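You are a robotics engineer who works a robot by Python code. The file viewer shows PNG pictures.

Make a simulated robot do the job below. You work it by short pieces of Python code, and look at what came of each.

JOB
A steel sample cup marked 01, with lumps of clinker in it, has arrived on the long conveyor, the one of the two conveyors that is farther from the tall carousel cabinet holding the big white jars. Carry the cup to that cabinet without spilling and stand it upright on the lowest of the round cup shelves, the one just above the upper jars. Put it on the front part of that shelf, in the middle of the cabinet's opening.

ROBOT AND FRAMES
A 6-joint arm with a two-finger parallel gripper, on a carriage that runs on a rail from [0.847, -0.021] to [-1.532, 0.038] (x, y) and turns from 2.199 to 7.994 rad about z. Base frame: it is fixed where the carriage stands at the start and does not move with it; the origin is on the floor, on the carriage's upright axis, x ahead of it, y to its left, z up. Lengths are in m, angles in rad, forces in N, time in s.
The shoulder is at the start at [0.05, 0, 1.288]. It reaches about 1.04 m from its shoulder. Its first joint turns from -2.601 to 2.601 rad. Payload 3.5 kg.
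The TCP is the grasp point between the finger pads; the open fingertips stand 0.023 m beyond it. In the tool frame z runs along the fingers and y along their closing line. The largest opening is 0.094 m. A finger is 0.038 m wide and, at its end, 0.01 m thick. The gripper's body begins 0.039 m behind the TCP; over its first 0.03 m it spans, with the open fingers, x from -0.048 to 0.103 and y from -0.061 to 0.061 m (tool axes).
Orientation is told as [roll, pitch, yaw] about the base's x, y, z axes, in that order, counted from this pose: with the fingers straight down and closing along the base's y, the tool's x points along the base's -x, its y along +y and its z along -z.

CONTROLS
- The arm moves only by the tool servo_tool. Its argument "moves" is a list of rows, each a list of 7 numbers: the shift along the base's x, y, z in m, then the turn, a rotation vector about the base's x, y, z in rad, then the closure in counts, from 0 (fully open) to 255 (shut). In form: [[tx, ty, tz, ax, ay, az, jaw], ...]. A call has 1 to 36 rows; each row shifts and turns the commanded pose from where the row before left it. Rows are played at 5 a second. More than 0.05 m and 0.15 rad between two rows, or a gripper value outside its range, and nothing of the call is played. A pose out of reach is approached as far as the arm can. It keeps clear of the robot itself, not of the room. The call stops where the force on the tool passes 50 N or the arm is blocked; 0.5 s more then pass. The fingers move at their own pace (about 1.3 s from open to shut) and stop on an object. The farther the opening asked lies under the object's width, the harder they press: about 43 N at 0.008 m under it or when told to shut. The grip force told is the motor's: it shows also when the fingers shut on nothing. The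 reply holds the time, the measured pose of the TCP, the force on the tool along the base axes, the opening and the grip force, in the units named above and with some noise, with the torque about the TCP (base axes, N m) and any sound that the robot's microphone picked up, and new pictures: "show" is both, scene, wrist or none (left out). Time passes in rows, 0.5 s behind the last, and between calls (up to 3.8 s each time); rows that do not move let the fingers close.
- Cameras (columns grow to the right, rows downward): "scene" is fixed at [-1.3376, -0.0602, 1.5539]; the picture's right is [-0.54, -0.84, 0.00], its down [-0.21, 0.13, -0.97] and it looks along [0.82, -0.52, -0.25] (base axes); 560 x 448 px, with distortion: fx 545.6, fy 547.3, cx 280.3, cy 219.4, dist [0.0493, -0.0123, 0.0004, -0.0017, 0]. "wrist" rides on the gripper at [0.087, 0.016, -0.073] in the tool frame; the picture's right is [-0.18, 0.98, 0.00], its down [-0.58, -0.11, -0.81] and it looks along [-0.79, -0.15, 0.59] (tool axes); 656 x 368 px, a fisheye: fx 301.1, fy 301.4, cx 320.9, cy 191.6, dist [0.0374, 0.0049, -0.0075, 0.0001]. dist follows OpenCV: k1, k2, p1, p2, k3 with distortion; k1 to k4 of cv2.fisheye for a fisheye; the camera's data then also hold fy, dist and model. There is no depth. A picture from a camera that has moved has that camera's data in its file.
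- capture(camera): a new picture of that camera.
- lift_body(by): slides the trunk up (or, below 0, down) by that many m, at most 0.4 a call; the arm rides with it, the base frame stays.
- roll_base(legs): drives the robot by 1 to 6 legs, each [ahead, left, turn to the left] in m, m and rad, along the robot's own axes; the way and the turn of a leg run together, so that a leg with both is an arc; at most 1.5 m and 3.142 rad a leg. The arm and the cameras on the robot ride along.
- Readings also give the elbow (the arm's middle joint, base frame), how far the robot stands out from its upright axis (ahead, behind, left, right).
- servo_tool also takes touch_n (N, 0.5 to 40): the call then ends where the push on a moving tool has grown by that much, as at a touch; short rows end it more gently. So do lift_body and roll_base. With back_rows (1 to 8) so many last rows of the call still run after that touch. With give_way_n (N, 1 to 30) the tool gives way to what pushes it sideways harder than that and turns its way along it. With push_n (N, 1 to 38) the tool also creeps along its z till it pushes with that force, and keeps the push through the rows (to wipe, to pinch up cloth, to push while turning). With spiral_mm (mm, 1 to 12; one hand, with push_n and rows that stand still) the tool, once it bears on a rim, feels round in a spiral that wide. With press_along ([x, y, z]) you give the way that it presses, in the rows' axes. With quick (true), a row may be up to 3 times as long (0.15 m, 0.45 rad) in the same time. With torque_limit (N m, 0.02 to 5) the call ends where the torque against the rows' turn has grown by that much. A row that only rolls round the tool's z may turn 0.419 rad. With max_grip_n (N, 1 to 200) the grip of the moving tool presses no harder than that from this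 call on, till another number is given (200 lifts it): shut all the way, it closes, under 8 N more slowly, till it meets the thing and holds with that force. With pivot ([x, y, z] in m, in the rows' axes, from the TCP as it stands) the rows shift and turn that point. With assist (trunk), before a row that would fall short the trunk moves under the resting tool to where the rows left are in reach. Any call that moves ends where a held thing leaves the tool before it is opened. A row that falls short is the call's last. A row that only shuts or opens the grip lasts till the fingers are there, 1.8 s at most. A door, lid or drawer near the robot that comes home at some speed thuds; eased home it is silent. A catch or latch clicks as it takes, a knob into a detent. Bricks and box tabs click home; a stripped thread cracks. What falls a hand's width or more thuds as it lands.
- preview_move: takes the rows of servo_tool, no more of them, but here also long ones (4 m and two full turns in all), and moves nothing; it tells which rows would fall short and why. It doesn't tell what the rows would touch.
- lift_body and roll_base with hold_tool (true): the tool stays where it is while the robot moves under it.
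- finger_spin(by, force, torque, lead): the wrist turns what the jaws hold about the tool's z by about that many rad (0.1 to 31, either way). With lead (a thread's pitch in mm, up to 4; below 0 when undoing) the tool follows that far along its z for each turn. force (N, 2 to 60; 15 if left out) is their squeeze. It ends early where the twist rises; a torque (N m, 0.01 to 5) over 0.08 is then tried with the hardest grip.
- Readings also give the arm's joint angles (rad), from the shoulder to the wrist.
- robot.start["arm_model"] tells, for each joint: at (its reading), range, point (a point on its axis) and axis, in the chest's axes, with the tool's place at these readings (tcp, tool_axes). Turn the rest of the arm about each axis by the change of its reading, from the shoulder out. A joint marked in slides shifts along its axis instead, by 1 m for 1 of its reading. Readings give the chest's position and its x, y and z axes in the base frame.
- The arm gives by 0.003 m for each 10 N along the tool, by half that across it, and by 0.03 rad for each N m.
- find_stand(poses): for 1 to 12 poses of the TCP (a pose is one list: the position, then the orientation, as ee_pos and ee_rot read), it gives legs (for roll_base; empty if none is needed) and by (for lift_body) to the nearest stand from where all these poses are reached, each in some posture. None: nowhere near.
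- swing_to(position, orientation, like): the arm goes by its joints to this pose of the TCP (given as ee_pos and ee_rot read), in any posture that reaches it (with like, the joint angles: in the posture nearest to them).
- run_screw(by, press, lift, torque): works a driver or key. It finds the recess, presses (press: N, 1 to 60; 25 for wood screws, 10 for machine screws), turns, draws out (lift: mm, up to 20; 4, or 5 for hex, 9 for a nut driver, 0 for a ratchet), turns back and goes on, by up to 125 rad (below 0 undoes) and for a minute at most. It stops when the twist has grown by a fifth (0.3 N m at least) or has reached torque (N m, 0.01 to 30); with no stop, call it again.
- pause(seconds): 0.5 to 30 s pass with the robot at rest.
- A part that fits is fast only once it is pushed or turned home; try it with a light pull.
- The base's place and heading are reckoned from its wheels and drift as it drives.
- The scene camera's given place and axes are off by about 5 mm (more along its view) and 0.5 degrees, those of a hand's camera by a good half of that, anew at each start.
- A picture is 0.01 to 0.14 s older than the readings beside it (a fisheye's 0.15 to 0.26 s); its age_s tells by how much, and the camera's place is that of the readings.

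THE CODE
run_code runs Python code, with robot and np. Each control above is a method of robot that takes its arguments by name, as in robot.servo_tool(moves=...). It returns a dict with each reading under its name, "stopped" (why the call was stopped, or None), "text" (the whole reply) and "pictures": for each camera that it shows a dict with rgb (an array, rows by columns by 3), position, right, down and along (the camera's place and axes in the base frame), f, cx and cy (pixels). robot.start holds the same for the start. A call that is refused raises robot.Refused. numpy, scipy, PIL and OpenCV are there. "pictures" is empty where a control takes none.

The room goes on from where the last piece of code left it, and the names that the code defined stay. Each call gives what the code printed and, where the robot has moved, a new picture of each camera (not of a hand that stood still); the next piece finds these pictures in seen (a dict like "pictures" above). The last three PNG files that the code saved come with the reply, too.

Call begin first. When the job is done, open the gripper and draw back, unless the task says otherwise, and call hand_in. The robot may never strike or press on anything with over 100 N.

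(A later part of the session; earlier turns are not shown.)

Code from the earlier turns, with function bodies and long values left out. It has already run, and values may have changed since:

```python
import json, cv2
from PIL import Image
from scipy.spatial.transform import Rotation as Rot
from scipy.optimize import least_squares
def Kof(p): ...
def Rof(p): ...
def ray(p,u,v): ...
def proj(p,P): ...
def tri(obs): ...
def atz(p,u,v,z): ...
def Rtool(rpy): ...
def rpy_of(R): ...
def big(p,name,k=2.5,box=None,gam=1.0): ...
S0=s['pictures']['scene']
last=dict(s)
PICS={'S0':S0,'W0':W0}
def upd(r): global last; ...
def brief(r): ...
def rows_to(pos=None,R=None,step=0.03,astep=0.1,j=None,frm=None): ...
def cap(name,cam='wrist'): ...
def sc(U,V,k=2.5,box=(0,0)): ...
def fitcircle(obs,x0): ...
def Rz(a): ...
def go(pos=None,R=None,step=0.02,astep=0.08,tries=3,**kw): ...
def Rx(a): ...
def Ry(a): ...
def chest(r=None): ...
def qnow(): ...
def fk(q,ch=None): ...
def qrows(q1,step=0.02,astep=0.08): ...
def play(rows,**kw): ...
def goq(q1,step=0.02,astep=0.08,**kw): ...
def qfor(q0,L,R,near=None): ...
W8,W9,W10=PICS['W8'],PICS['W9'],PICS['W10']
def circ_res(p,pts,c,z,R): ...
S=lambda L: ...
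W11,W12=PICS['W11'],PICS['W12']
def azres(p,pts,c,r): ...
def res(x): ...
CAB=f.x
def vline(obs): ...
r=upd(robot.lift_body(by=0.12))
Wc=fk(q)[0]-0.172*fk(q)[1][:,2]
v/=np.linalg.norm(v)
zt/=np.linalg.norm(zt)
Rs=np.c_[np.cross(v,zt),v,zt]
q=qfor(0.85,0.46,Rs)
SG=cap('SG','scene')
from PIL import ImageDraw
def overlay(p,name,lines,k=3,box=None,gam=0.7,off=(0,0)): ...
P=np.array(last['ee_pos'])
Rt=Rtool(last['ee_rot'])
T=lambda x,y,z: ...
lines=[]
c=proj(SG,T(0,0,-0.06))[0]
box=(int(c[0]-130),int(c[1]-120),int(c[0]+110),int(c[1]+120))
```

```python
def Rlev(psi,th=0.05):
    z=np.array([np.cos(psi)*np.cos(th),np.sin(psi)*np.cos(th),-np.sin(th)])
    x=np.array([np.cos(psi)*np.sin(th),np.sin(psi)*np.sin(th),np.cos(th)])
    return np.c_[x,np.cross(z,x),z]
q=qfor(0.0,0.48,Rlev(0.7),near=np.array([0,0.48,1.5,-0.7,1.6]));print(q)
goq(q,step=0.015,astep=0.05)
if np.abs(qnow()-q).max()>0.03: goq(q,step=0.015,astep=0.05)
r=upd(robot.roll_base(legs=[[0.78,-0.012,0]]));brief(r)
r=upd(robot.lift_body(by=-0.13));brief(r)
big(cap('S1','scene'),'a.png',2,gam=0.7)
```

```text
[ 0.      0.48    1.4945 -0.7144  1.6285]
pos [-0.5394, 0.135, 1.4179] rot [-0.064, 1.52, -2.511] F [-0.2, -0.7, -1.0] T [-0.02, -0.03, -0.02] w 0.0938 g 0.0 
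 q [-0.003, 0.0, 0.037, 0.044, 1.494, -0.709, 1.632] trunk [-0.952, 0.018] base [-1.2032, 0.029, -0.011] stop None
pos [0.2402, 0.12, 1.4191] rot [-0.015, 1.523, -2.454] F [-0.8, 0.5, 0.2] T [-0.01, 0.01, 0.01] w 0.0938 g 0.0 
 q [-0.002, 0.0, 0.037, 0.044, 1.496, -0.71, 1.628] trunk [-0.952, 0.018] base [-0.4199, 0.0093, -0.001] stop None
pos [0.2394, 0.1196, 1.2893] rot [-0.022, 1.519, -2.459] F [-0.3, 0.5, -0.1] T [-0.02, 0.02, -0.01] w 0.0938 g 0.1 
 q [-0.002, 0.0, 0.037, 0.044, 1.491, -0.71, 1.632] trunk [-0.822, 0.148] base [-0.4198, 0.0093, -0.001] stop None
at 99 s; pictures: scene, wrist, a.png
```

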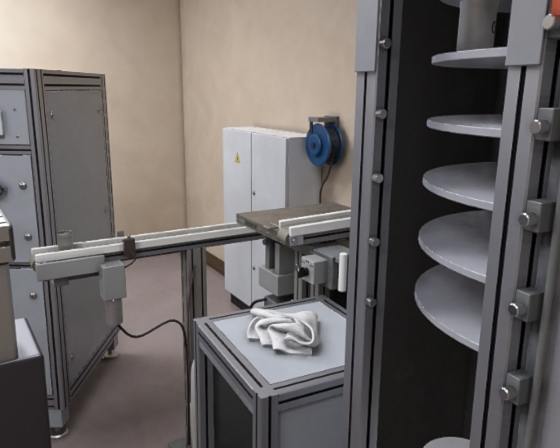

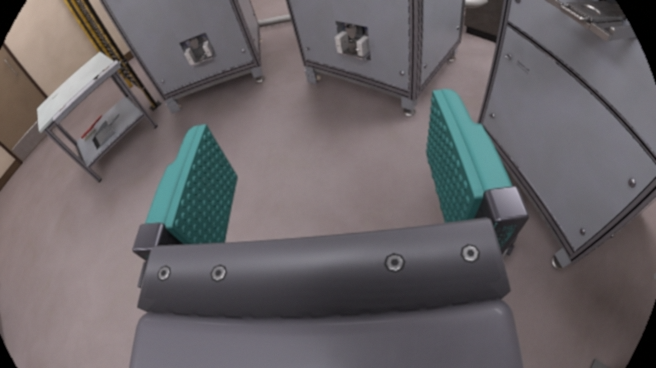

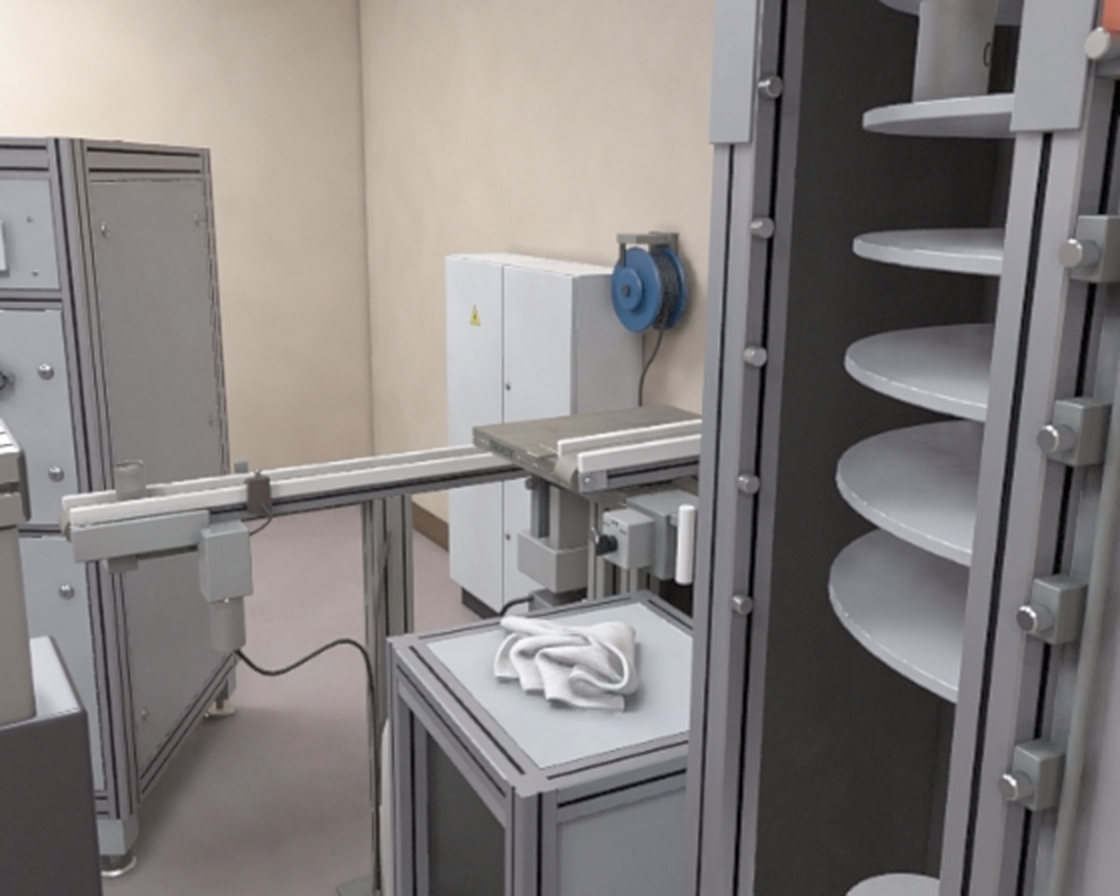

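```python
def rail_y(x): return 0.038+(x+1.532)*(-0.059/2.379)
def drive_to(x,h=None,**kw):
    bx,by,bh=last['robot x, y, heading']
    d=np.array([x-bx,rail_y(x)-rail_y(bx)])
    a=np.cos(bh)*d[0]+np.sin(bh)*d[1];l=-np.sin(bh)*d[0]+np.cos(bh)*d[1]
    r=upd(robot.roll_base(legs=[[float(a),float(l),0]],**kw));note(r);return r
def turn_to(h):
    r=upd(robot.roll_base(legs=[[0,0,float(h-last['robot x, y, heading'][2])]]));note(r);return r
def note(r):
    known=('clock','ee_pos','ee_rot','force','ft_torque','width','grasp_force','joint angles','elbow','trunk travel','robot x','stands out','chest','joints allow')
    ex=[l for l in r['text'].split('\n') if not l.startswith(known)]
    if ex:print('  !!',ex)
    brief(r)
drive_to(-0.1)
q=qnow();q[0]=1.55;q[1]=0.46
goq(q,step=0.025,astep=0.06)
turn_to(-1.0)
print(last['text'])
```

```text
pos [0.5582, 0.11, 1.2895] rot [-0.023, 1.52, -2.459] F [0.4, -0.5, -0.3] T [0.0, -0.02, -0.01] w 0.0938 g 0.1 
 q [-0.002, 0.0, 0.037, 0.044, 1.491, -0.71, 1.632] trunk [-0.823, 0.147] base [-0.1036, 0.0013, -0.008] stop None
pos [0.0653, -0.5865, 1.2895] rot [-0.094, 1.518, 2.203] F [0.5, 0.2, 0.7] T [0.04, 0.0, 0.05] w 0.0938 g 0.1 
 q [1.557, 0.0, 0.028, 0.031, 1.494, -0.721, 1.634] trunk [-0.823, 0.147] base [-0.1034, 0.0013, -0.008] stop None
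pos [-0.4991, -0.4628, 1.2883] rot [-0.092, 1.52, 1.222] F [0.6, -0.4, 0.1] T [-0.04, -0.02, 0.0] w 0.0938 g 0.1 
 q [1.555, 0.0, 0.028, 0.031, 1.494, -0.717, 1.634] trunk [-0.823, 0.147] base [-0.1045, 0.0052, -0.988] stop None
clock: 114.1
ee_pos: [-0.4991, -0.4628, 1.2883]
ee_rot: [-0.092, 1.52, 1.222]
force: [0.6, -0.4, 0.1]
ft_torque: [-0.04, -0.02, 0.0]
width: 0.0938
grasp_force: 0.1
joint angles: [1.555, 0.0, 0.028, 0.031, 1.494, -0.717, 1.634]
elbow: [-0.3737, -0.239, 1.2975]
trunk travel left (down, up): [-0.823, 0.147]
robot x, y, heading: [-0.1045, 0.0052, -0.988]
stands out: [0.761, 1.034, 1.023, 1.417]
chest position: [-0.1034, 0.002, 1.2963]
chest axes: [[0.549, -0.8358, 0.0], [0.8358, 0.549, 0.0], [0.0, 0.0, 1.0]]
at 114 s; pictures: scene, wrist
```

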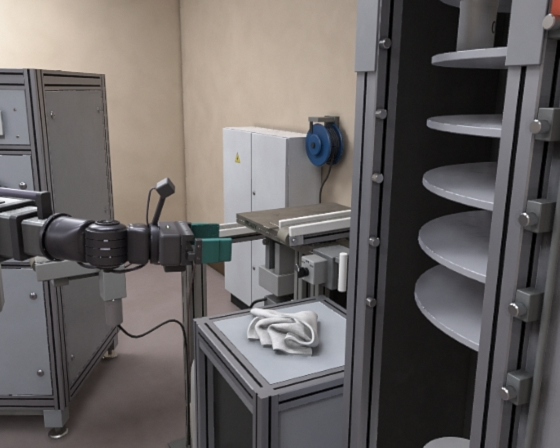

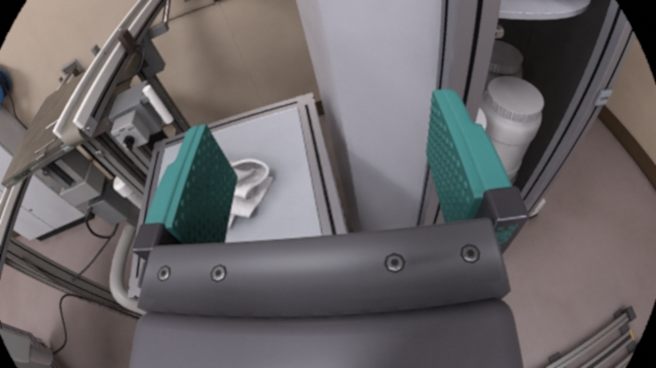

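```python
drive_to(-0.43)
def lift_to(z,**kw):
    r=upd(robot.lift_body(by=float(z-last['ee_pos'][2]),**kw));note(r);return r
def goxy(x,y,R=None,**kw):
    # level move: wrist height stays, so the TCP height follows from the tilt
    R=Rtool(last['ee_rot']) if R is None else R
    z=last['chest position'][2]+0.172*R[2,2]
    return go([x,y,z],R,**kw)
PSI=-np.pi/2-0.16
goxy(-0.825,-0.50,Rlev(PSI),step=0.01,astep=0.04)
big(cap('W16'),'a.png',2.5,gam=0.7)
lift_to(1.262)
goxy(-0.838,-0.58,Rlev(PSI),step=0.01,astep=0.04,touch_n=8)
big(cap('W17'),'b.png',2.5,gam=0.7)
```

```text
pos [-0.8289, -0.4544, 1.2892] rot [-0.095, 1.521, 1.216] F [-0.9, -0.4, -0.2] T [0.01, 0.0, 0.01] w 0.0938 g 0.0 
 q [1.555, 0.0, 0.028, 0.031, 1.494, -0.717, 1.634] trunk [-0.823, 0.147] base [-0.4308, 0.012, -0.99] stop None
pos [-0.8244, -0.5005, 1.2888] rot [-0.08, 1.521, 1.328] F [-0.2, 0.1, 0.7] T [0.01, -0.03, -0.03] w 0.0938 g 0.1 
 q [1.497, 0.0, 0.045, 0.049, 1.496, -0.756, 1.628] trunk [-0.823, 0.147] base [-0.4312, 0.012, -0.99] stop None
pos [-0.8237, -0.5003, 1.2622] rot [-0.083, 1.517, 1.323] F [1.1, -0.1, -0.2] T [-0.02, -0.02, 0.01] w 0.0938 g 0.0 
 q [1.497, 0.0, 0.045, 0.049, 1.492, -0.756, 1.632] trunk [-0.796, 0.174] base [-0.4312, 0.012, -0.99] stop None
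pos [-0.838, -0.5798, 1.2625] rot [0.157, 1.524, 1.575] F [0.1, -0.3, 0.1] T [-0.01, 0.01, -0.03] w 0.0938 g 0.1 
 q [1.401, 0.0, 0.077, 0.08, 1.496, -0.667, 1.623] trunk [-0.796, 0.174] base [-0.4312, 0.012, -0.99] stop None
at 124 s; pictures: scene, wrist, a.png, b.png
```

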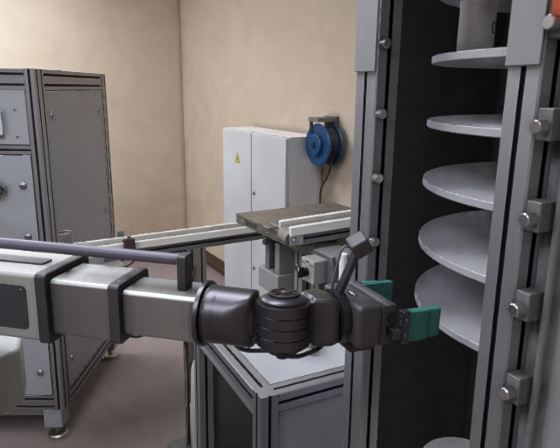

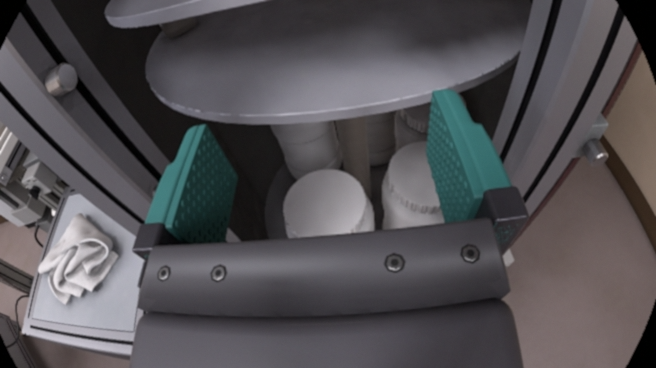

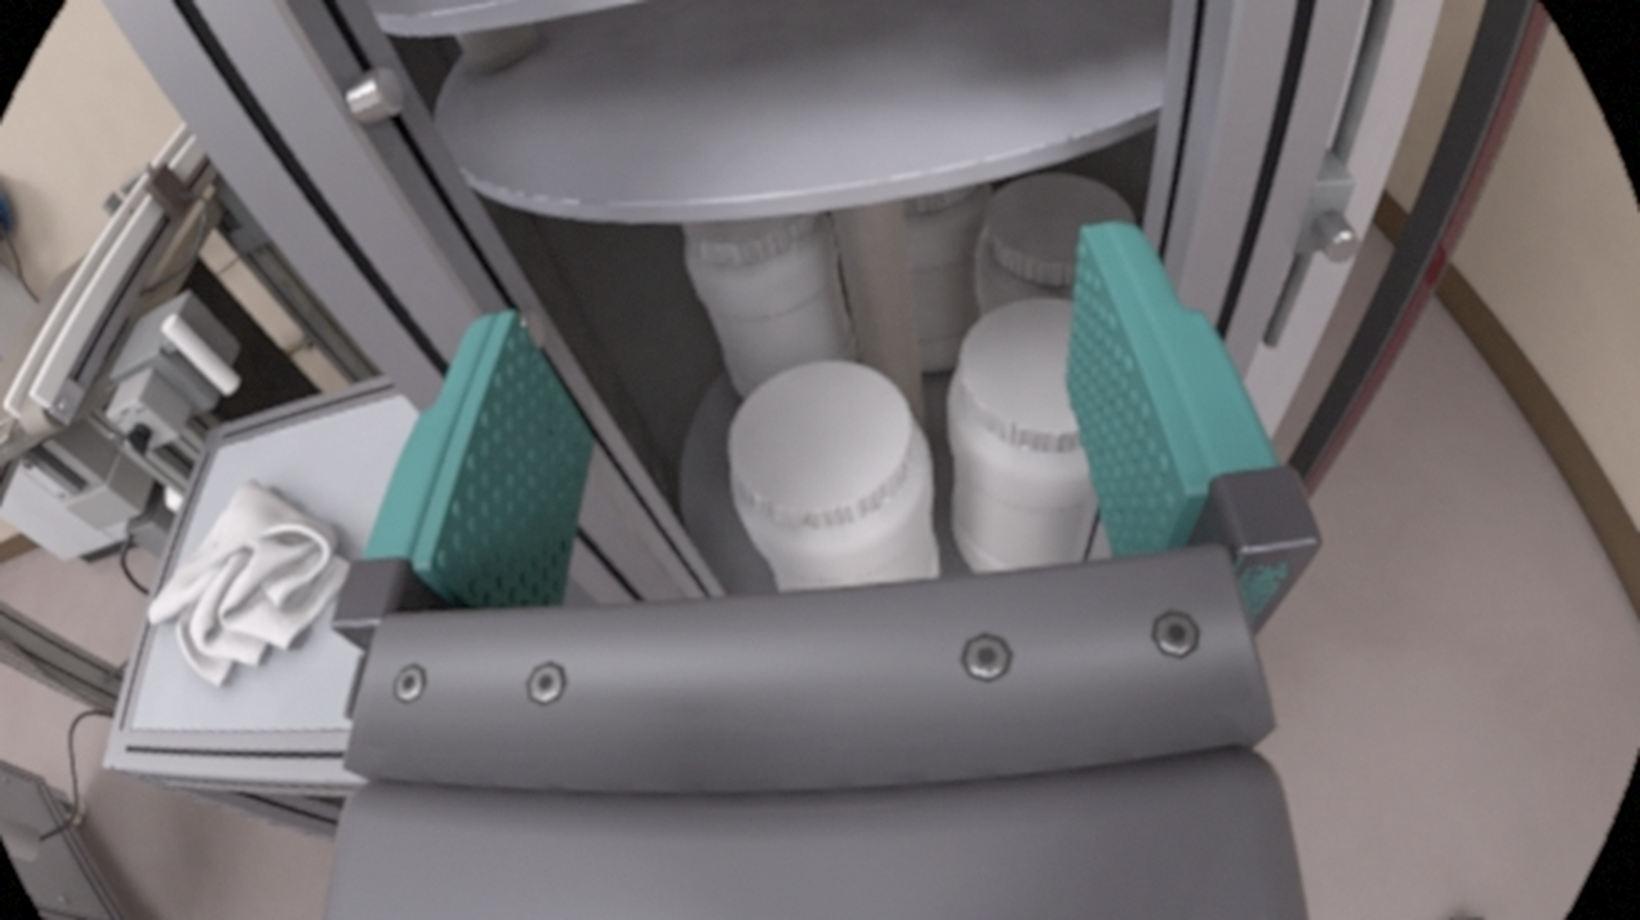

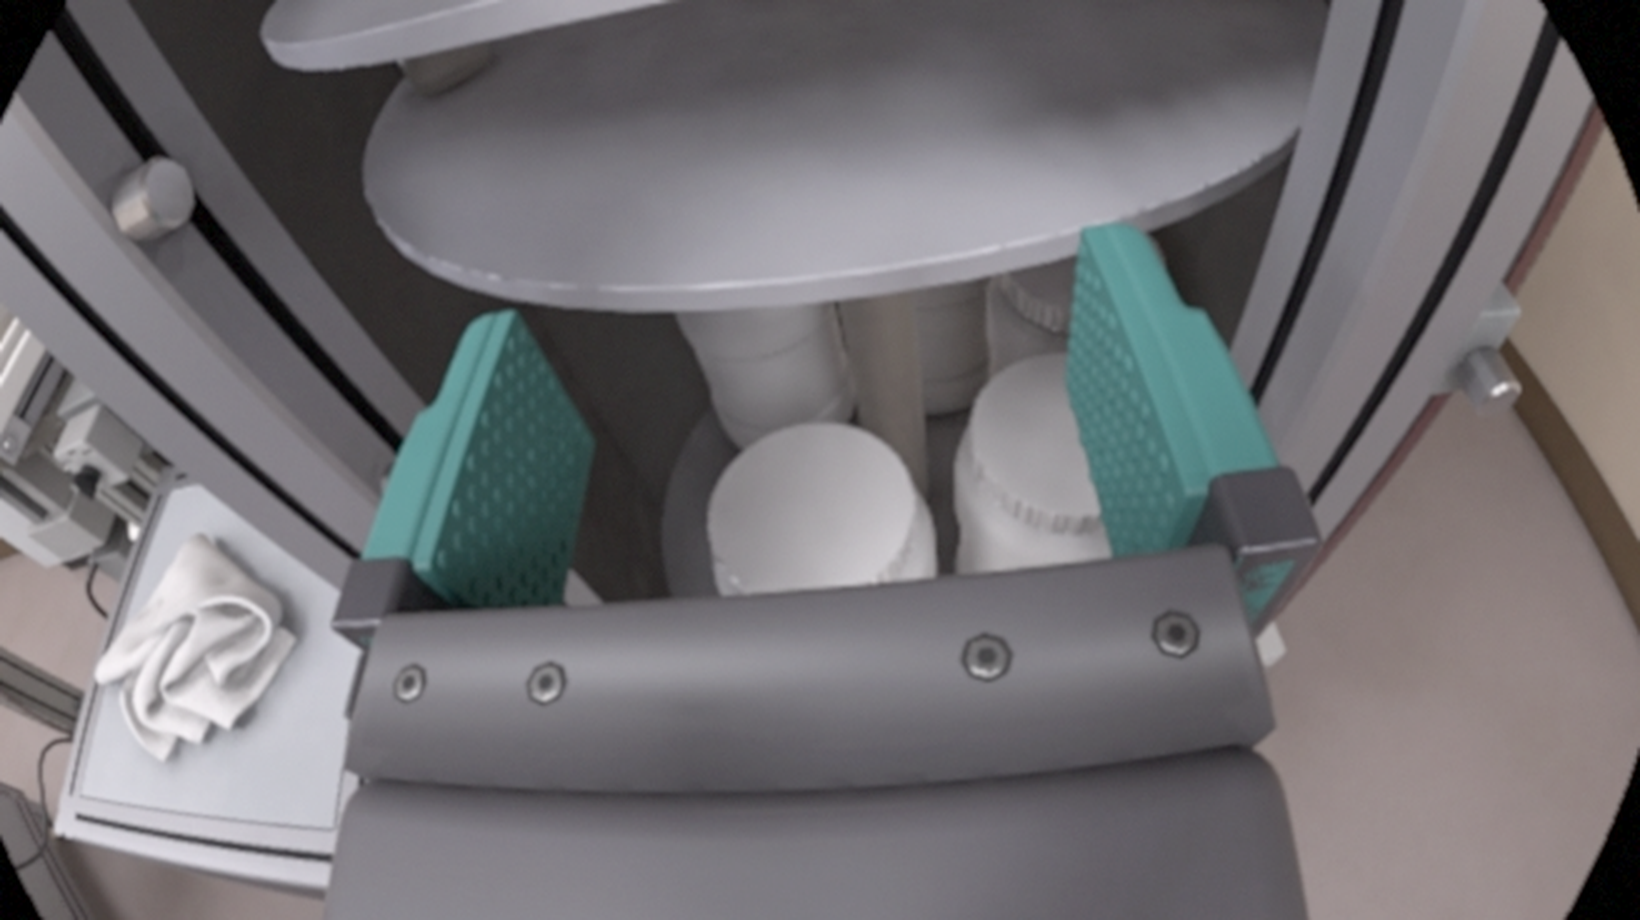

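```python
goxy(-0.845,-0.62,Rlev(PSI),step=0.01,astep=0.04,touch_n=8)
cap('W18');cap('S18','scene');r18=dict(last)
lift_to(1.32,touch_n=8);cap('W19')
lift_to(1.19,touch_n=8);cap('W20')
def ring(c,R,z,n=400):
    t=np.linspace(0,np.pi,n);return np.c_[c[0]+R*np.cos(t),c[1]+R*np.sin(t),np.full_like(t,z)]
def cabl(x): return [(ring(x[:2],x[2],z),col) for z,col in [(x[3],'red'),(x[3]-x[4],'yellow'),(x[5],'red'),(x[5]-x[4],'yellow')]]
overlay(PICS['W18'],'a.png',cabl(CAB),2.5);overlay(PICS['W19'],'b.png',cabl(CAB),2.5);overlay(PICS['W20'],'c.png',cabl(CAB),2.5)
```

```text
pos [-0.845, -0.6194, 1.2626] rot [-0.02, 1.527, 1.389] F [0.2, -0.5, 1.3] T [-0.04, 0.02, 0.0] w 0.0938 g 0.0 
 q [1.358, 0.0, 0.093, 0.096, 1.494, -0.614, 1.635] trunk [-0.796, 0.174] base [-0.4312, 0.012, -0.99] stop None
pos [-0.8454, -0.6193, 1.321] rot [-0.02, 1.528, 1.385] F [-0.1, 0.0, -0.1] T [0.0, 0.03, -0.04] w 0.0938 g 0.0 
 q [1.358, 0.0, 0.093, 0.096, 1.494, -0.616, 1.635] trunk [-0.854, 0.116] base [-0.4312, 0.012, -0.99] stop None
pos [-0.8456, -0.6188, 1.1899] rot [-0.017, 1.526, 1.389] F [-1.3, 0.5, 0.3] T [-0.01, 0.02, -0.03] w 0.0938 g 0.1 
 q [1.36, 0.0, 0.093, 0.096, 1.491, -0.616, 1.637] trunk [-0.723, 0.247] base [-0.4312, 0.012, -0.99] stop None
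at 141 s; pictures: scene, wrist, a.png, b.png, c.png
```

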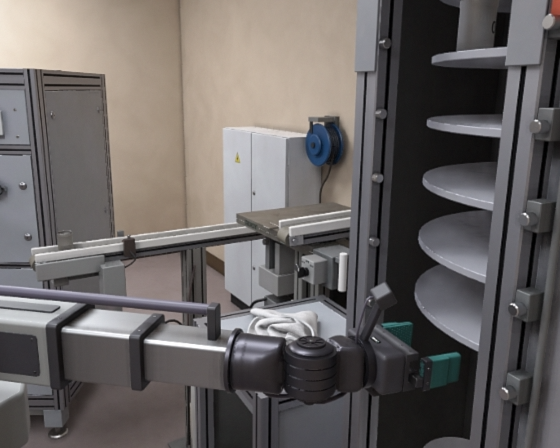

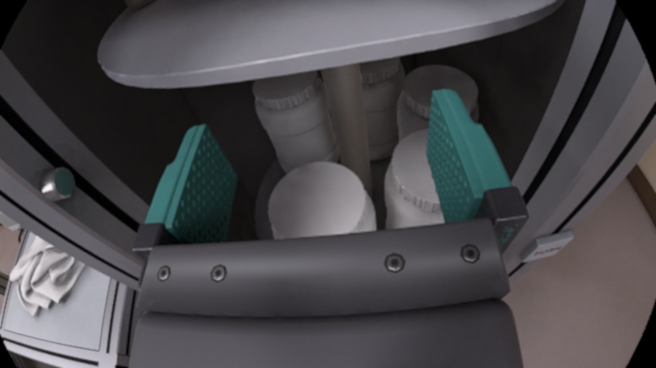

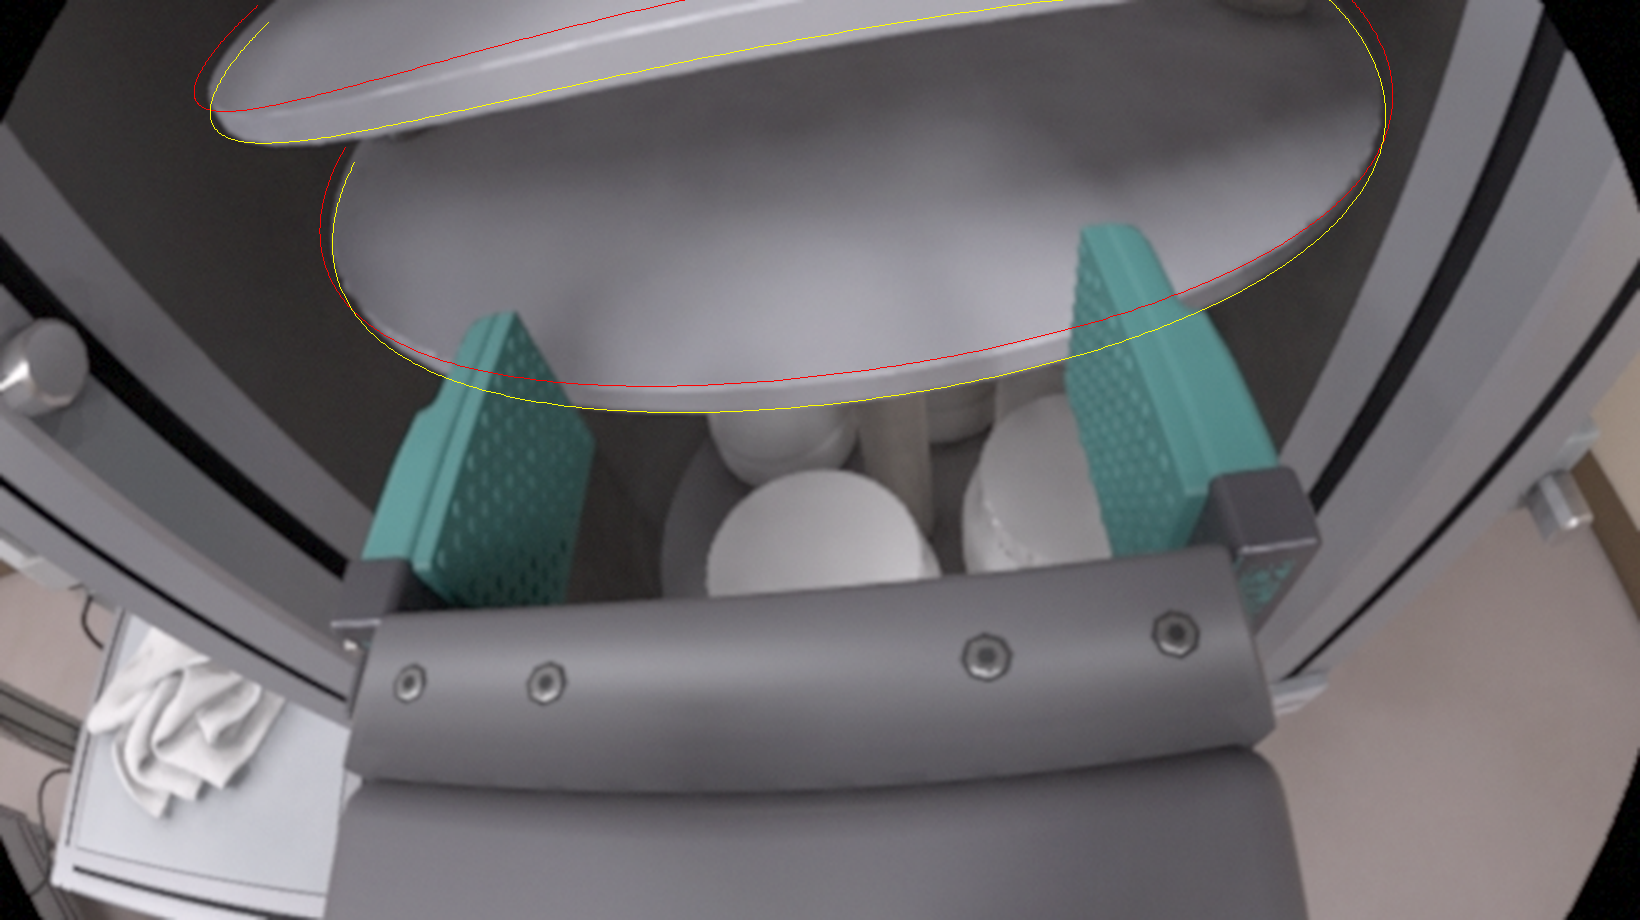

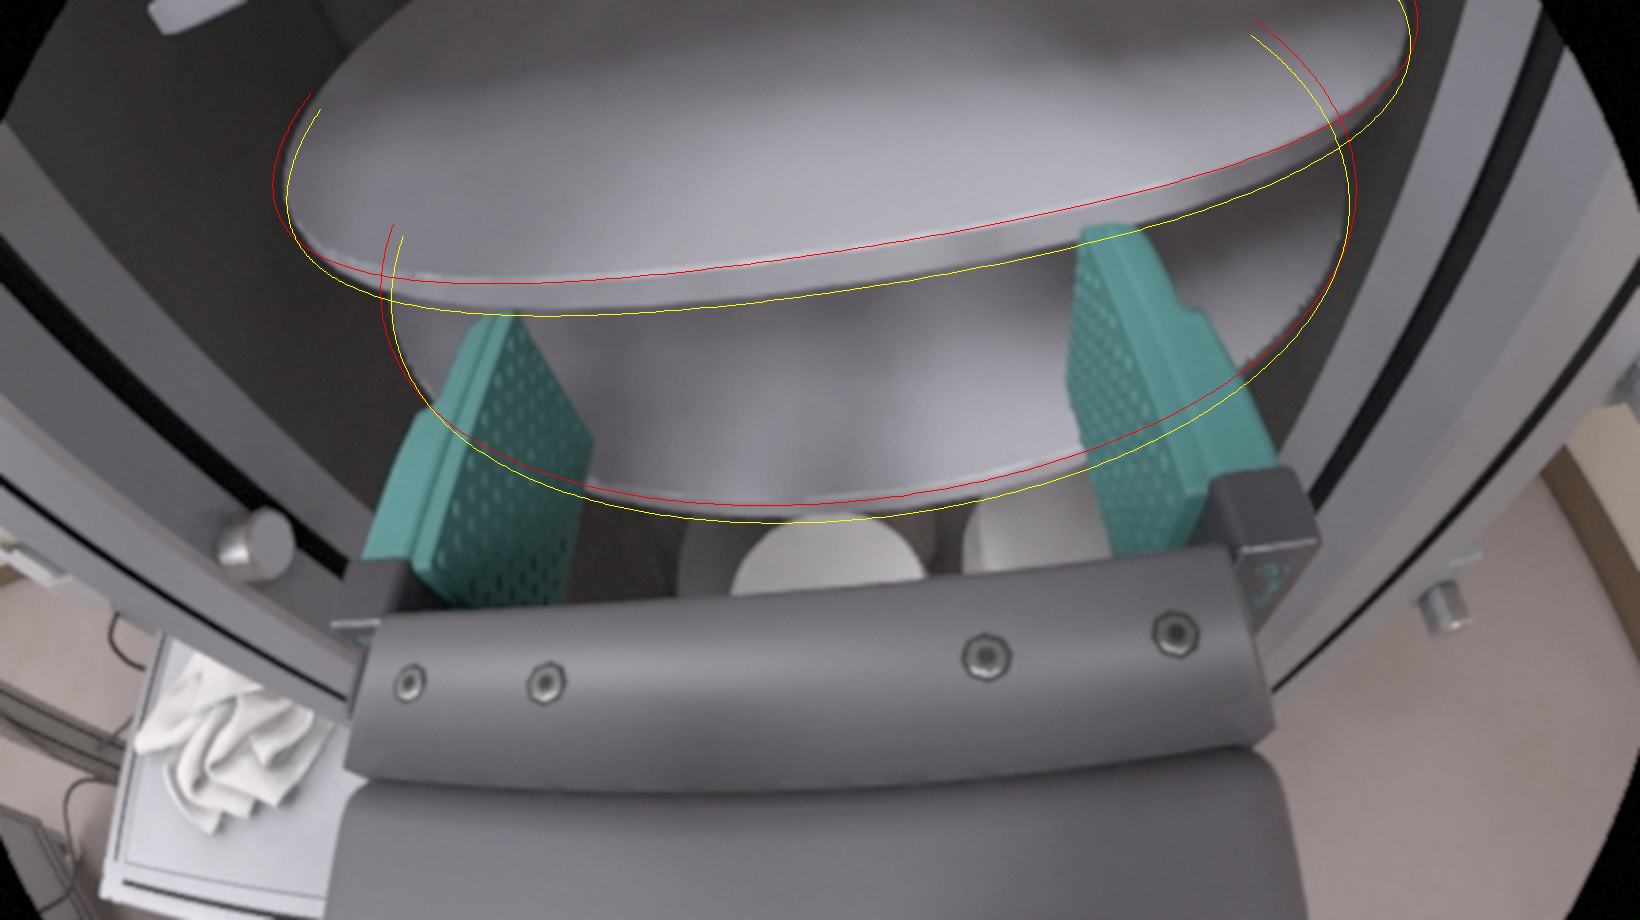

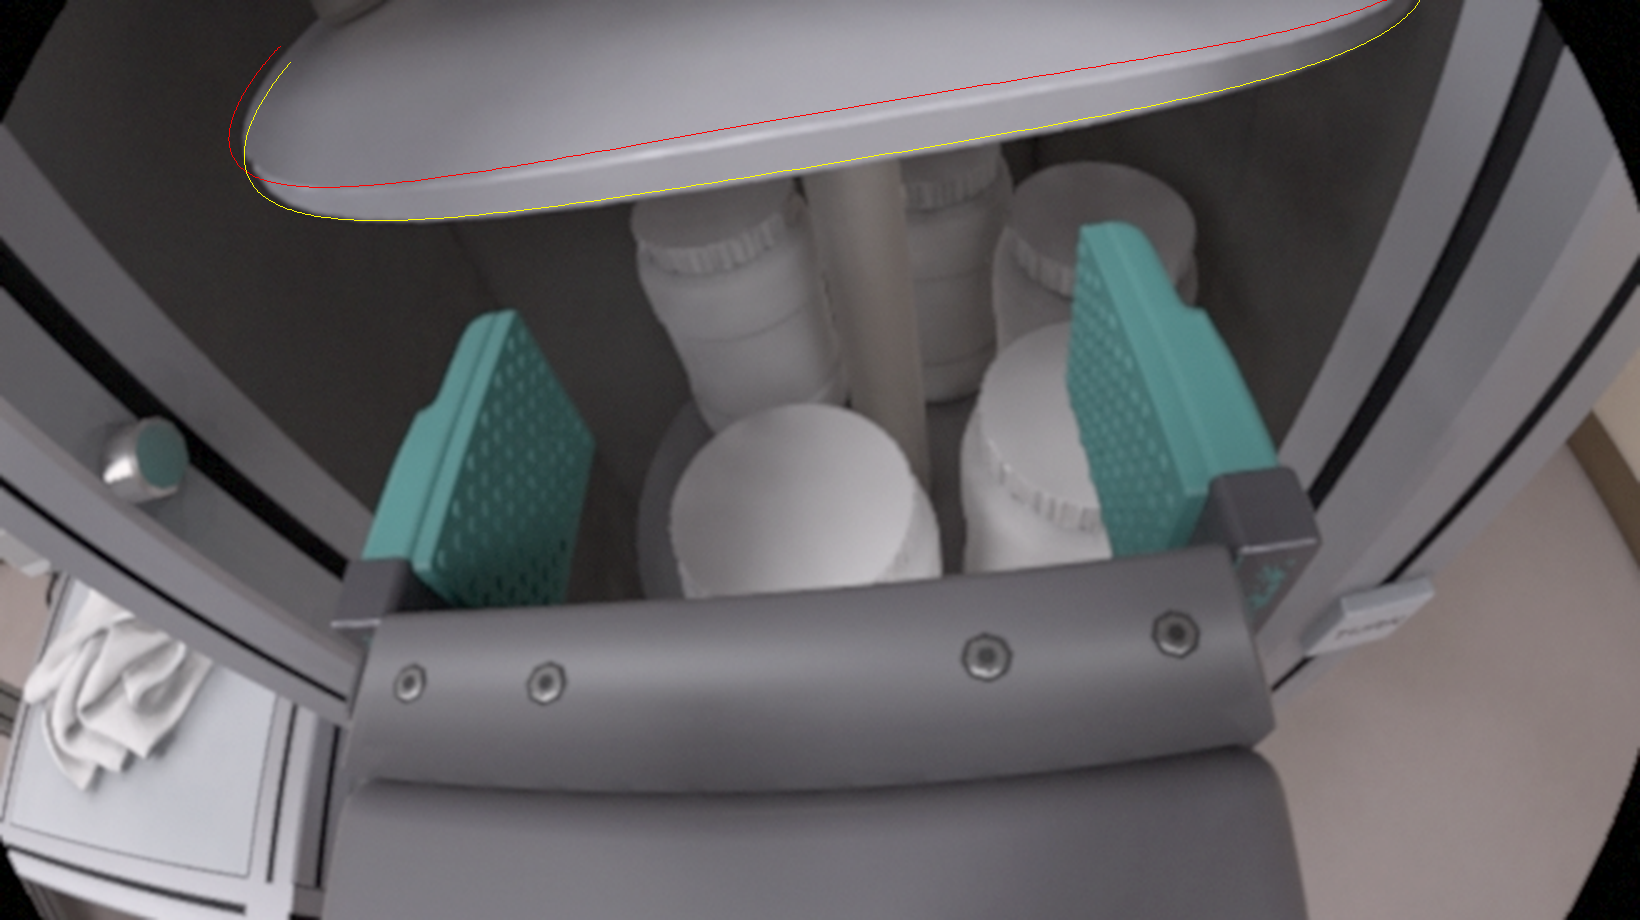

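```python
from scipy.ndimage import map_coordinates,gaussian_filter
def edgepts(p,c,R,z,angs,w=5,sign=-1,thr=3):
    g=gaussian_filter(p['rgb'].astype(float).mean(2),0.7)
    rgb=p['rgb'].astype(float);teal=(rgb[...,1]-rgb[...,0])>14
    teal=cv2.dilate(teal.astype(np.uint8),np.ones((9,9)))>0
    out=[]
    for a in angs:
        P=lambda a,R=R,z=z:np.array([c[0]+R*np.cos(a),c[1]+R*np.sin(a),z])
        q=proj(p,P(a))[0];t=proj(p,P(a+0.01))[0]-q;t/=np.linalg.norm(t);n=np.array([-t[1],t[0]])
        if n@(proj(p,P(a,R+0.003,z-0.003))[0]-q)<0:n=-n
        if not(8<q[0]<648 and 6<q[1]<225):continue
        if teal[int(q[1]),int(q[0])]:continue
        ss=np.arange(-w,w+.01,0.1);v=np.mean([map_coordinates(g,[q[1]+n[1]*ss+t[1]*k,q[0]+n[0]*ss+t[0]*k],order=3) for k in (-2,0,2)],0)
        d=np.gradient(v,ss)*sign;i=np.argmax(d)
        if d[i]>thr and 3<i<len(ss)-4: out.append(tuple(q+n*ss[i]))
    return out
angs=np.radians(np.arange(20,140,3))
E=[]
for nm,sh in [('W17',1),('W18',1),('W20',1),('W16',1),('W18',2),('W19',2),('W17',2)]:
    z=(CAB[3] if sh==1 else CAB[5])-CAB[4]
    E.append((PICS[nm],sh,'b',edgepts(PICS[nm],CAB[:2],CAB[2],z,angs)))
    print(nm,sh,len(E[-1][3]))
E+=[(PICS['W18'],1,'t',S([(620,393),(760,388),(900,371),(1030,344),(332,245)])),(PICS['W18'],2,'t',S([(440,80),(560,50),(720,15),(208,95)])),
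 (PICS['W19'],2,'t',S([(430,276),(560,276),(740,261),(1000,220),(1200,175),(284,180)])),(PICS['W19'],1,'t',S([(620,489),(760,499),(920,489),(1050,460)])),
 (PICS['W20'],1,'t',S([(450,186),(620,158),(780,130),(950,103),(1150,68),(243,140)]))]
def res(x):
    o=[]
    for p,sh,k,L in E:
        z=(x[3] if sh==1 else x[5])-(x[4] if k=='b' else 0)
        o+=circ_res(p,L,x[:2],z,x[2])
    return np.array(o)
f=least_squares(res,CAB[:6],x_scale=0.01,diff_step=1e-4,loss='soft_l1',f_scale=0.5);print(f.x,np.std(f.fun),np.percentile(np.abs(f.fun),[50,90]));CAB2=f.x
W16,W17,W18,W19,W20=[PICS['W%d'%i] for i in range(16,21)]
print('front groove +x',vline([(W16,[(182,10),(440,365)]),(W17,[(5,222),(350,550)]),(W18,[(5,484),(335,692)])]))
print('front groove -x',vline([(W16,[(1305,10),(1228,330)]),(W17,[(1548,40),(1315,495)]),(W18,[(1632,273),(1300,668)])]))
print('side groove +x',vline([(W16,[(338,10),(500,285)]),(W17,[(62,30),(392,438)]),(W18,[(5,258),(335,565)])]))
print('side groove -x',vline([(W16,[(1200,10),(1168,250)]),(W17,[(1390,10),(1258,390)]),(W18,[(1545,60),(1320,495)])]))
lift_to(1.29,touch_n=8)
goxy(-0.82,-0.46,Rlev(PSI),step=0.015,astep=0.04)
```

```text
W17 1 30
W18 1 29
W20 1 33
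W16 1 27
W18 2 20
W19 2 37
W17 2 16
[-0.9032 -0.9585  0.2818  1.2058  0.0097  1.3055] 1.243580503915786 [0.5771 2.0536]
front groove +x (array([-0.7004, -0.6257]), array([-0.4,  0.8, -0.5, -0.4,  0. ,  0.5]))
front groove -x (array([-0.9852, -0.5936]), array([-0.7,  1.6, -1.1, -0.8, -0. ,  1.1]))
side groove +x (array([-0.732 , -0.6393]), array([ 0.8,  0.3, -1.5, -1. ,  1.4,  0.1]))
side groove -x (array([-0.9649, -0.6159]), array([-0.4,  1.7, -1.4, -1.3,  0.8,  0.7]))
pos [-0.8453, -0.6191, 1.2905] rot [-0.023, 1.527, 1.384] F [0.3, 0.6, -0.2] T [0.01, 0.02, -0.01] w 0.0938 g 0.1 
 q [1.358, 0.0, 0.093, 0.096, 1.494, -0.616, 1.635] trunk [-0.823, 0.147] base [-0.4312, 0.012, -0.99] stop None
pos [-0.821, -0.4598, 1.2877] rot [-0.013, 1.517, 1.403] F [0.9, -0.2, 0.0] T [0.02, 0.0, 0.0] w 0.0938 g 0.1 
 q [1.564, 0.0, 0.033, 0.037, 1.499, -0.829, 1.62] trunk [-0.823, 0.147] base [-0.4312, 0.012, -0.99] stop None
at 151 s; pictures: scene, wrist
```

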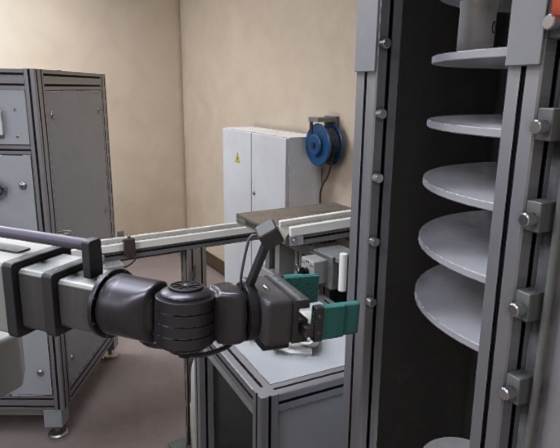

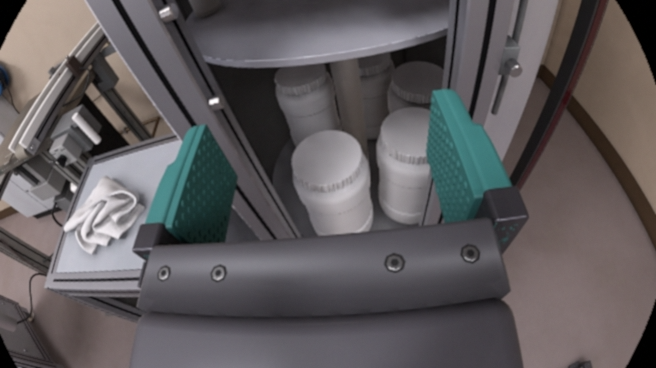

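```python
def corr(p,e,off=(0,0,0)):
    q=dict(p);Rm=Rof(p);Rn=Rm@Rot.from_rotvec(e[:3]).as_matrix()
    q['position']=p['position']+Rm@np.array(e[3:6])+np.array(off);q['right'],q['down'],q['along']=Rn.T
    return q
E1=[(W10,1,'b',S([(655,347),(760,326),(860,314),(960,306),(1070,308)])),(W10,1,'t',S([(690,446),(780,440),(950,424),(1065,404)])),
      (W11,1,'b',S([(600,362),(680,328),(780,306),(880,292),(960,286)])),(W11,1,'t',S([(680,413),(780,408),(980,385)])),
      (W12,1,'t',S([(660,384),(760,374),(880,358),(1060,335)])),(W12,1,'b',S([(660,361),(760,350),(880,333),(1060,309),(660,328),(760,313),(950,287),(1060,277)])),
      (W12,2,'b',S([(700,550),(800,552),(900,543),(1000,528),(1095,508),(720,410),(800,389),(950,373),(1050,369)])),(W12,2,'t',S([(700,568),(800,573),(900,565),(1000,550),(1095,530)])),
      (W11,2,'t',S([(612,518),(700,513),(850,497),(1015,477)])),(W10,2,'t',S([(670,552),(860,536),(1095,509)]))]
ids={id(p):i for i,p in enumerate([W10,W11,W12,W16,W17,W18,W19,W20])}
def res(x):
    e=x[6:12];off=np.r_[x[12:14],0];pv=x[14:].reshape(-1,4);o=[]
    for grp,of,wt in ((E1,off,1.0),(E,(0,0,0),0.6)):
        for p,sh,k,L in grp:
            j=pv[ids[id(p)]]
            z=(x[3] if sh==1 else x[5])-(x[4] if k=='b' else 0)
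            o+=[wt*a for a in circ_res(corr(p,e+np.r_[j[:3],0,0,0],np.array(of)+[0,0,j[3]]),L,x[:2],z,x[2])]
    o+=list(e[:3]/0.005*0.5)+list(e[3:]/0.003*0.5)+list((pv/[0.002,0.002,0.002,0.0007]).ravel()*0.5)+list(x[12:14]/0.01*0.5)
    return np.array(o)
x0=np.r_[CAB2,np.zeros(8+32)]
from scipy.optimize import approx_fprime
f=least_squares(res,x0,jac=lambda x:approx_fprime(x,res,1e-5),x_scale=0.01,loss='soft_l1',f_scale=0.7,max_nfev=25)
sd=0.5*np.sqrt(np.diag(np.linalg.inv(f.jac.T@f.jac)))
print(f.x[:14],'\n',sd[:14],'\n',f.x[14:].reshape(-1,4),np.std(f.fun));BA=f.x
```

```text
[-0.9041 -0.9532  0.2806  1.2113  0.0104  1.3115 -0.0029  0.0054  0.0007
 -0.001  -0.0005 -0.0063 -0.0052 -0.0018] 
 [0.0027 0.0038 0.0021 0.0015 0.0002 0.0017 0.0014 0.0022 0.002  0.0026
 0.0018 0.0032 0.0058 0.0017] 
 [[-0.0004  0.0005 -0.0019  0.0002]
 [ 0.0016 -0.0009  0.0008 -0.    ]
 [ 0.0001 -0.      0.0014 -0.0004]
 [ 0.0001  0.0008 -0.0013  0.0003]
 [-0.0011  0.0008  0.0024  0.0002]
 [ 0.0019 -0.0006 -0.0005  0.0009]
 [-0.0006  0.0004 -0.0007 -0.0006]
 [-0.002  -0.0003  0.0003 -0.0005]] 0.5430102458302385
at 151 s; pictures: none, as the robot has not moved
```

```python
CE=BA[6:12]
drive_to(-0.08)
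turn_to(0.0)
q=qfor(0.95,0.52,Rlev(-0.04));print(q,fk(q)[0])
goq(q,step=0.02,astep=0.05)
lift_to(1.12)
goxy(0.52,-0.433,Rlev(-0.04),step=0.012,astep=0.04)
big(cap('W21'),'a.png',2.5,gam=0.7)
```

```text
pos [-0.4712, -0.4688, 1.2891] rot [-0.011, 1.518, 1.405] F [0.1, -0.2, -0.8] T [0.0, 0.0, 0.0] w 0.0938 g 0.0 
 q [1.564, 0.0, 0.033, 0.037, 1.501, -0.829, 1.62] trunk [-0.822, 0.148] base [-0.0822, 0.0026, -0.991] stop None
pos [0.0973, -0.5825, 1.2886] rot [-0.012, 1.518, 2.392] F [0.6, -0.3, -1.4] T [0.01, -0.01, 0.02] w 0.0938 g 0.0 
 q [1.564, 0.0, 0.033, 0.037, 1.499, -0.829, 1.62] trunk [-0.822, 0.148] base [-0.0796, 0.0022, -0.004] stop None
[ 0.95    0.52    1.5077 -0.9148  1.6093] [ 0.4404 -0.4299  1.2888]
pos [0.4415, -0.4309, 1.2879] rot [0.019, 1.518, 3.121] F [-0.2, 0.4, -0.5] T [-0.02, 0.02, -0.02] w 0.0938 g 0.1 
 q [0.953, 0.0, 0.059, 0.063, 1.504, -0.915, 1.609] trunk [-0.822, 0.148] base [-0.0796, 0.0023, -0.004] stop None
pos [0.4419, -0.4308, 1.121] rot [0.018, 1.521, 3.118] F [-0.3, 0.9, -0.2] T [0.0, -0.01, 0.0] w 0.0938 g 0.1 
 q [0.953, 0.0, 0.059, 0.063, 1.506, -0.915, 1.609] trunk [-0.655, 0.315] base [-0.0796, 0.0023, -0.004] stop None
pos [0.5195, -0.4332, 1.1218] rot [0.024, 1.52, 3.125] F [-0.2, 0.5, 1.0] T [0.0, -0.03, 0.0] w 0.0938 g 0.1 
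 q [0.843, 0.0, 0.084, 0.087, 1.503, -0.806, 1.616] trunk [-0.655, 0.315] base [-0.0796, 0.0023, -0.004] stop None
at 167 s; pictures: scene, wrist, a.png
```

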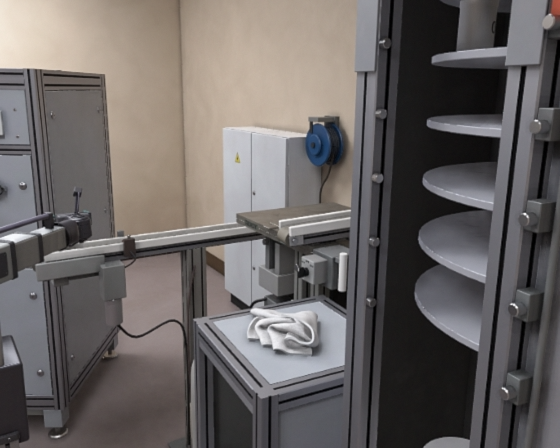

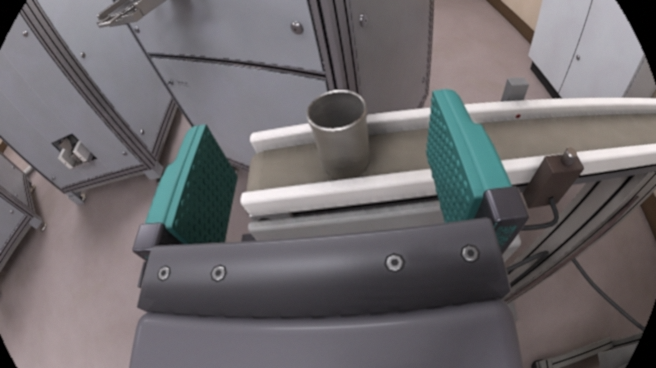

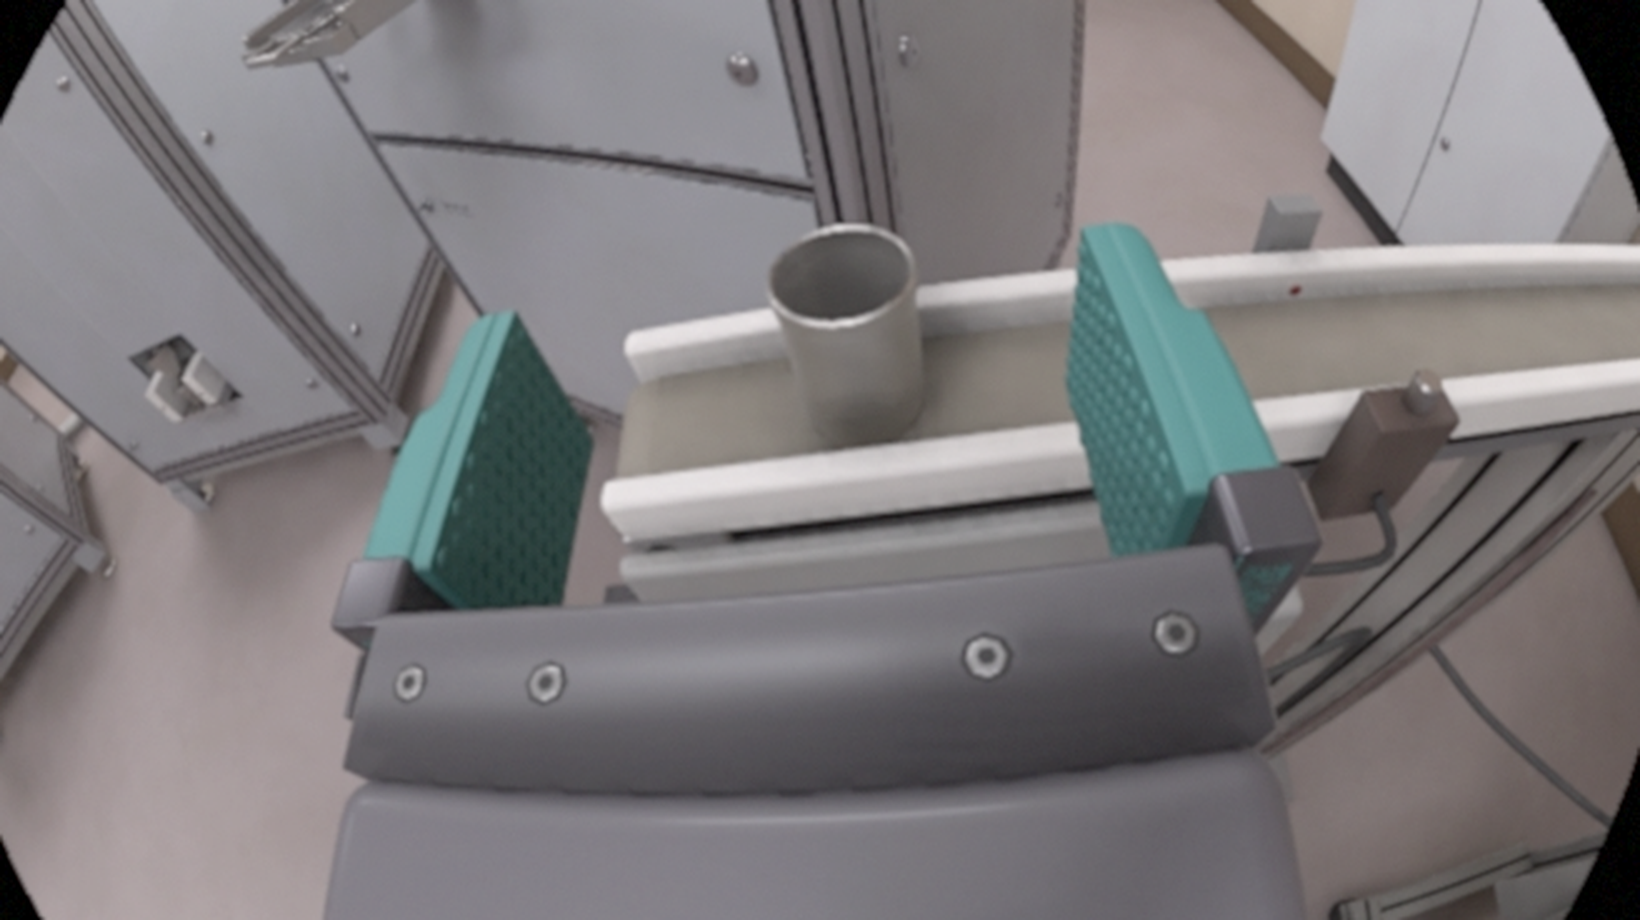

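```python
goxy(0.60,-0.436,Rlev(-0.04),step=0.012,astep=0.04)
big(cap('W22'),'a.png',2.5,gam=0.7)
goxy(0.54,-0.434,Rlev(-0.04),step=0.012,astep=0.04)
lift_to(1.035,touch_n=6)
big(cap('W23'),'b.png',2.5,gam=0.7)
```

```text
pos [0.6003, -0.437, 1.1208] rot [0.018, 1.518, 3.117] F [1.3, -0.4, 0.1] T [0.02, 0.02, -0.06] w 0.0938 g 0.1 
 q [0.75, 0.0, 0.113, 0.117, 1.492, -0.714, 1.63] trunk [-0.655, 0.315] base [-0.0796, 0.0023, -0.004] stop None
pos [0.5403, -0.4334, 1.1227] rot [-0.125, 1.521, 2.983] F [-0.4, 0.2, -0.1] T [-0.01, 0.01, 0.01] w 0.0938 g 0.2 
 q [0.819, 0.0, 0.093, 0.094, 1.503, -0.791, 1.625] trunk [-0.655, 0.315] base [-0.0796, 0.0023, -0.004] stop None
pos [0.54, -0.4334, 1.0334] rot [-0.127, 1.523, 2.981] F [0.7, 0.3, 0.3] T [-0.01, -0.03, 0.03] w 0.0938 g 0.1 
 q [0.819, 0.0, 0.093, 0.094, 1.504, -0.791, 1.623] trunk [-0.567, 0.403] base [-0.0796, 0.0023, -0.004] stop None
at 178 s; pictures: scene, wrist, a.png, b.png
```

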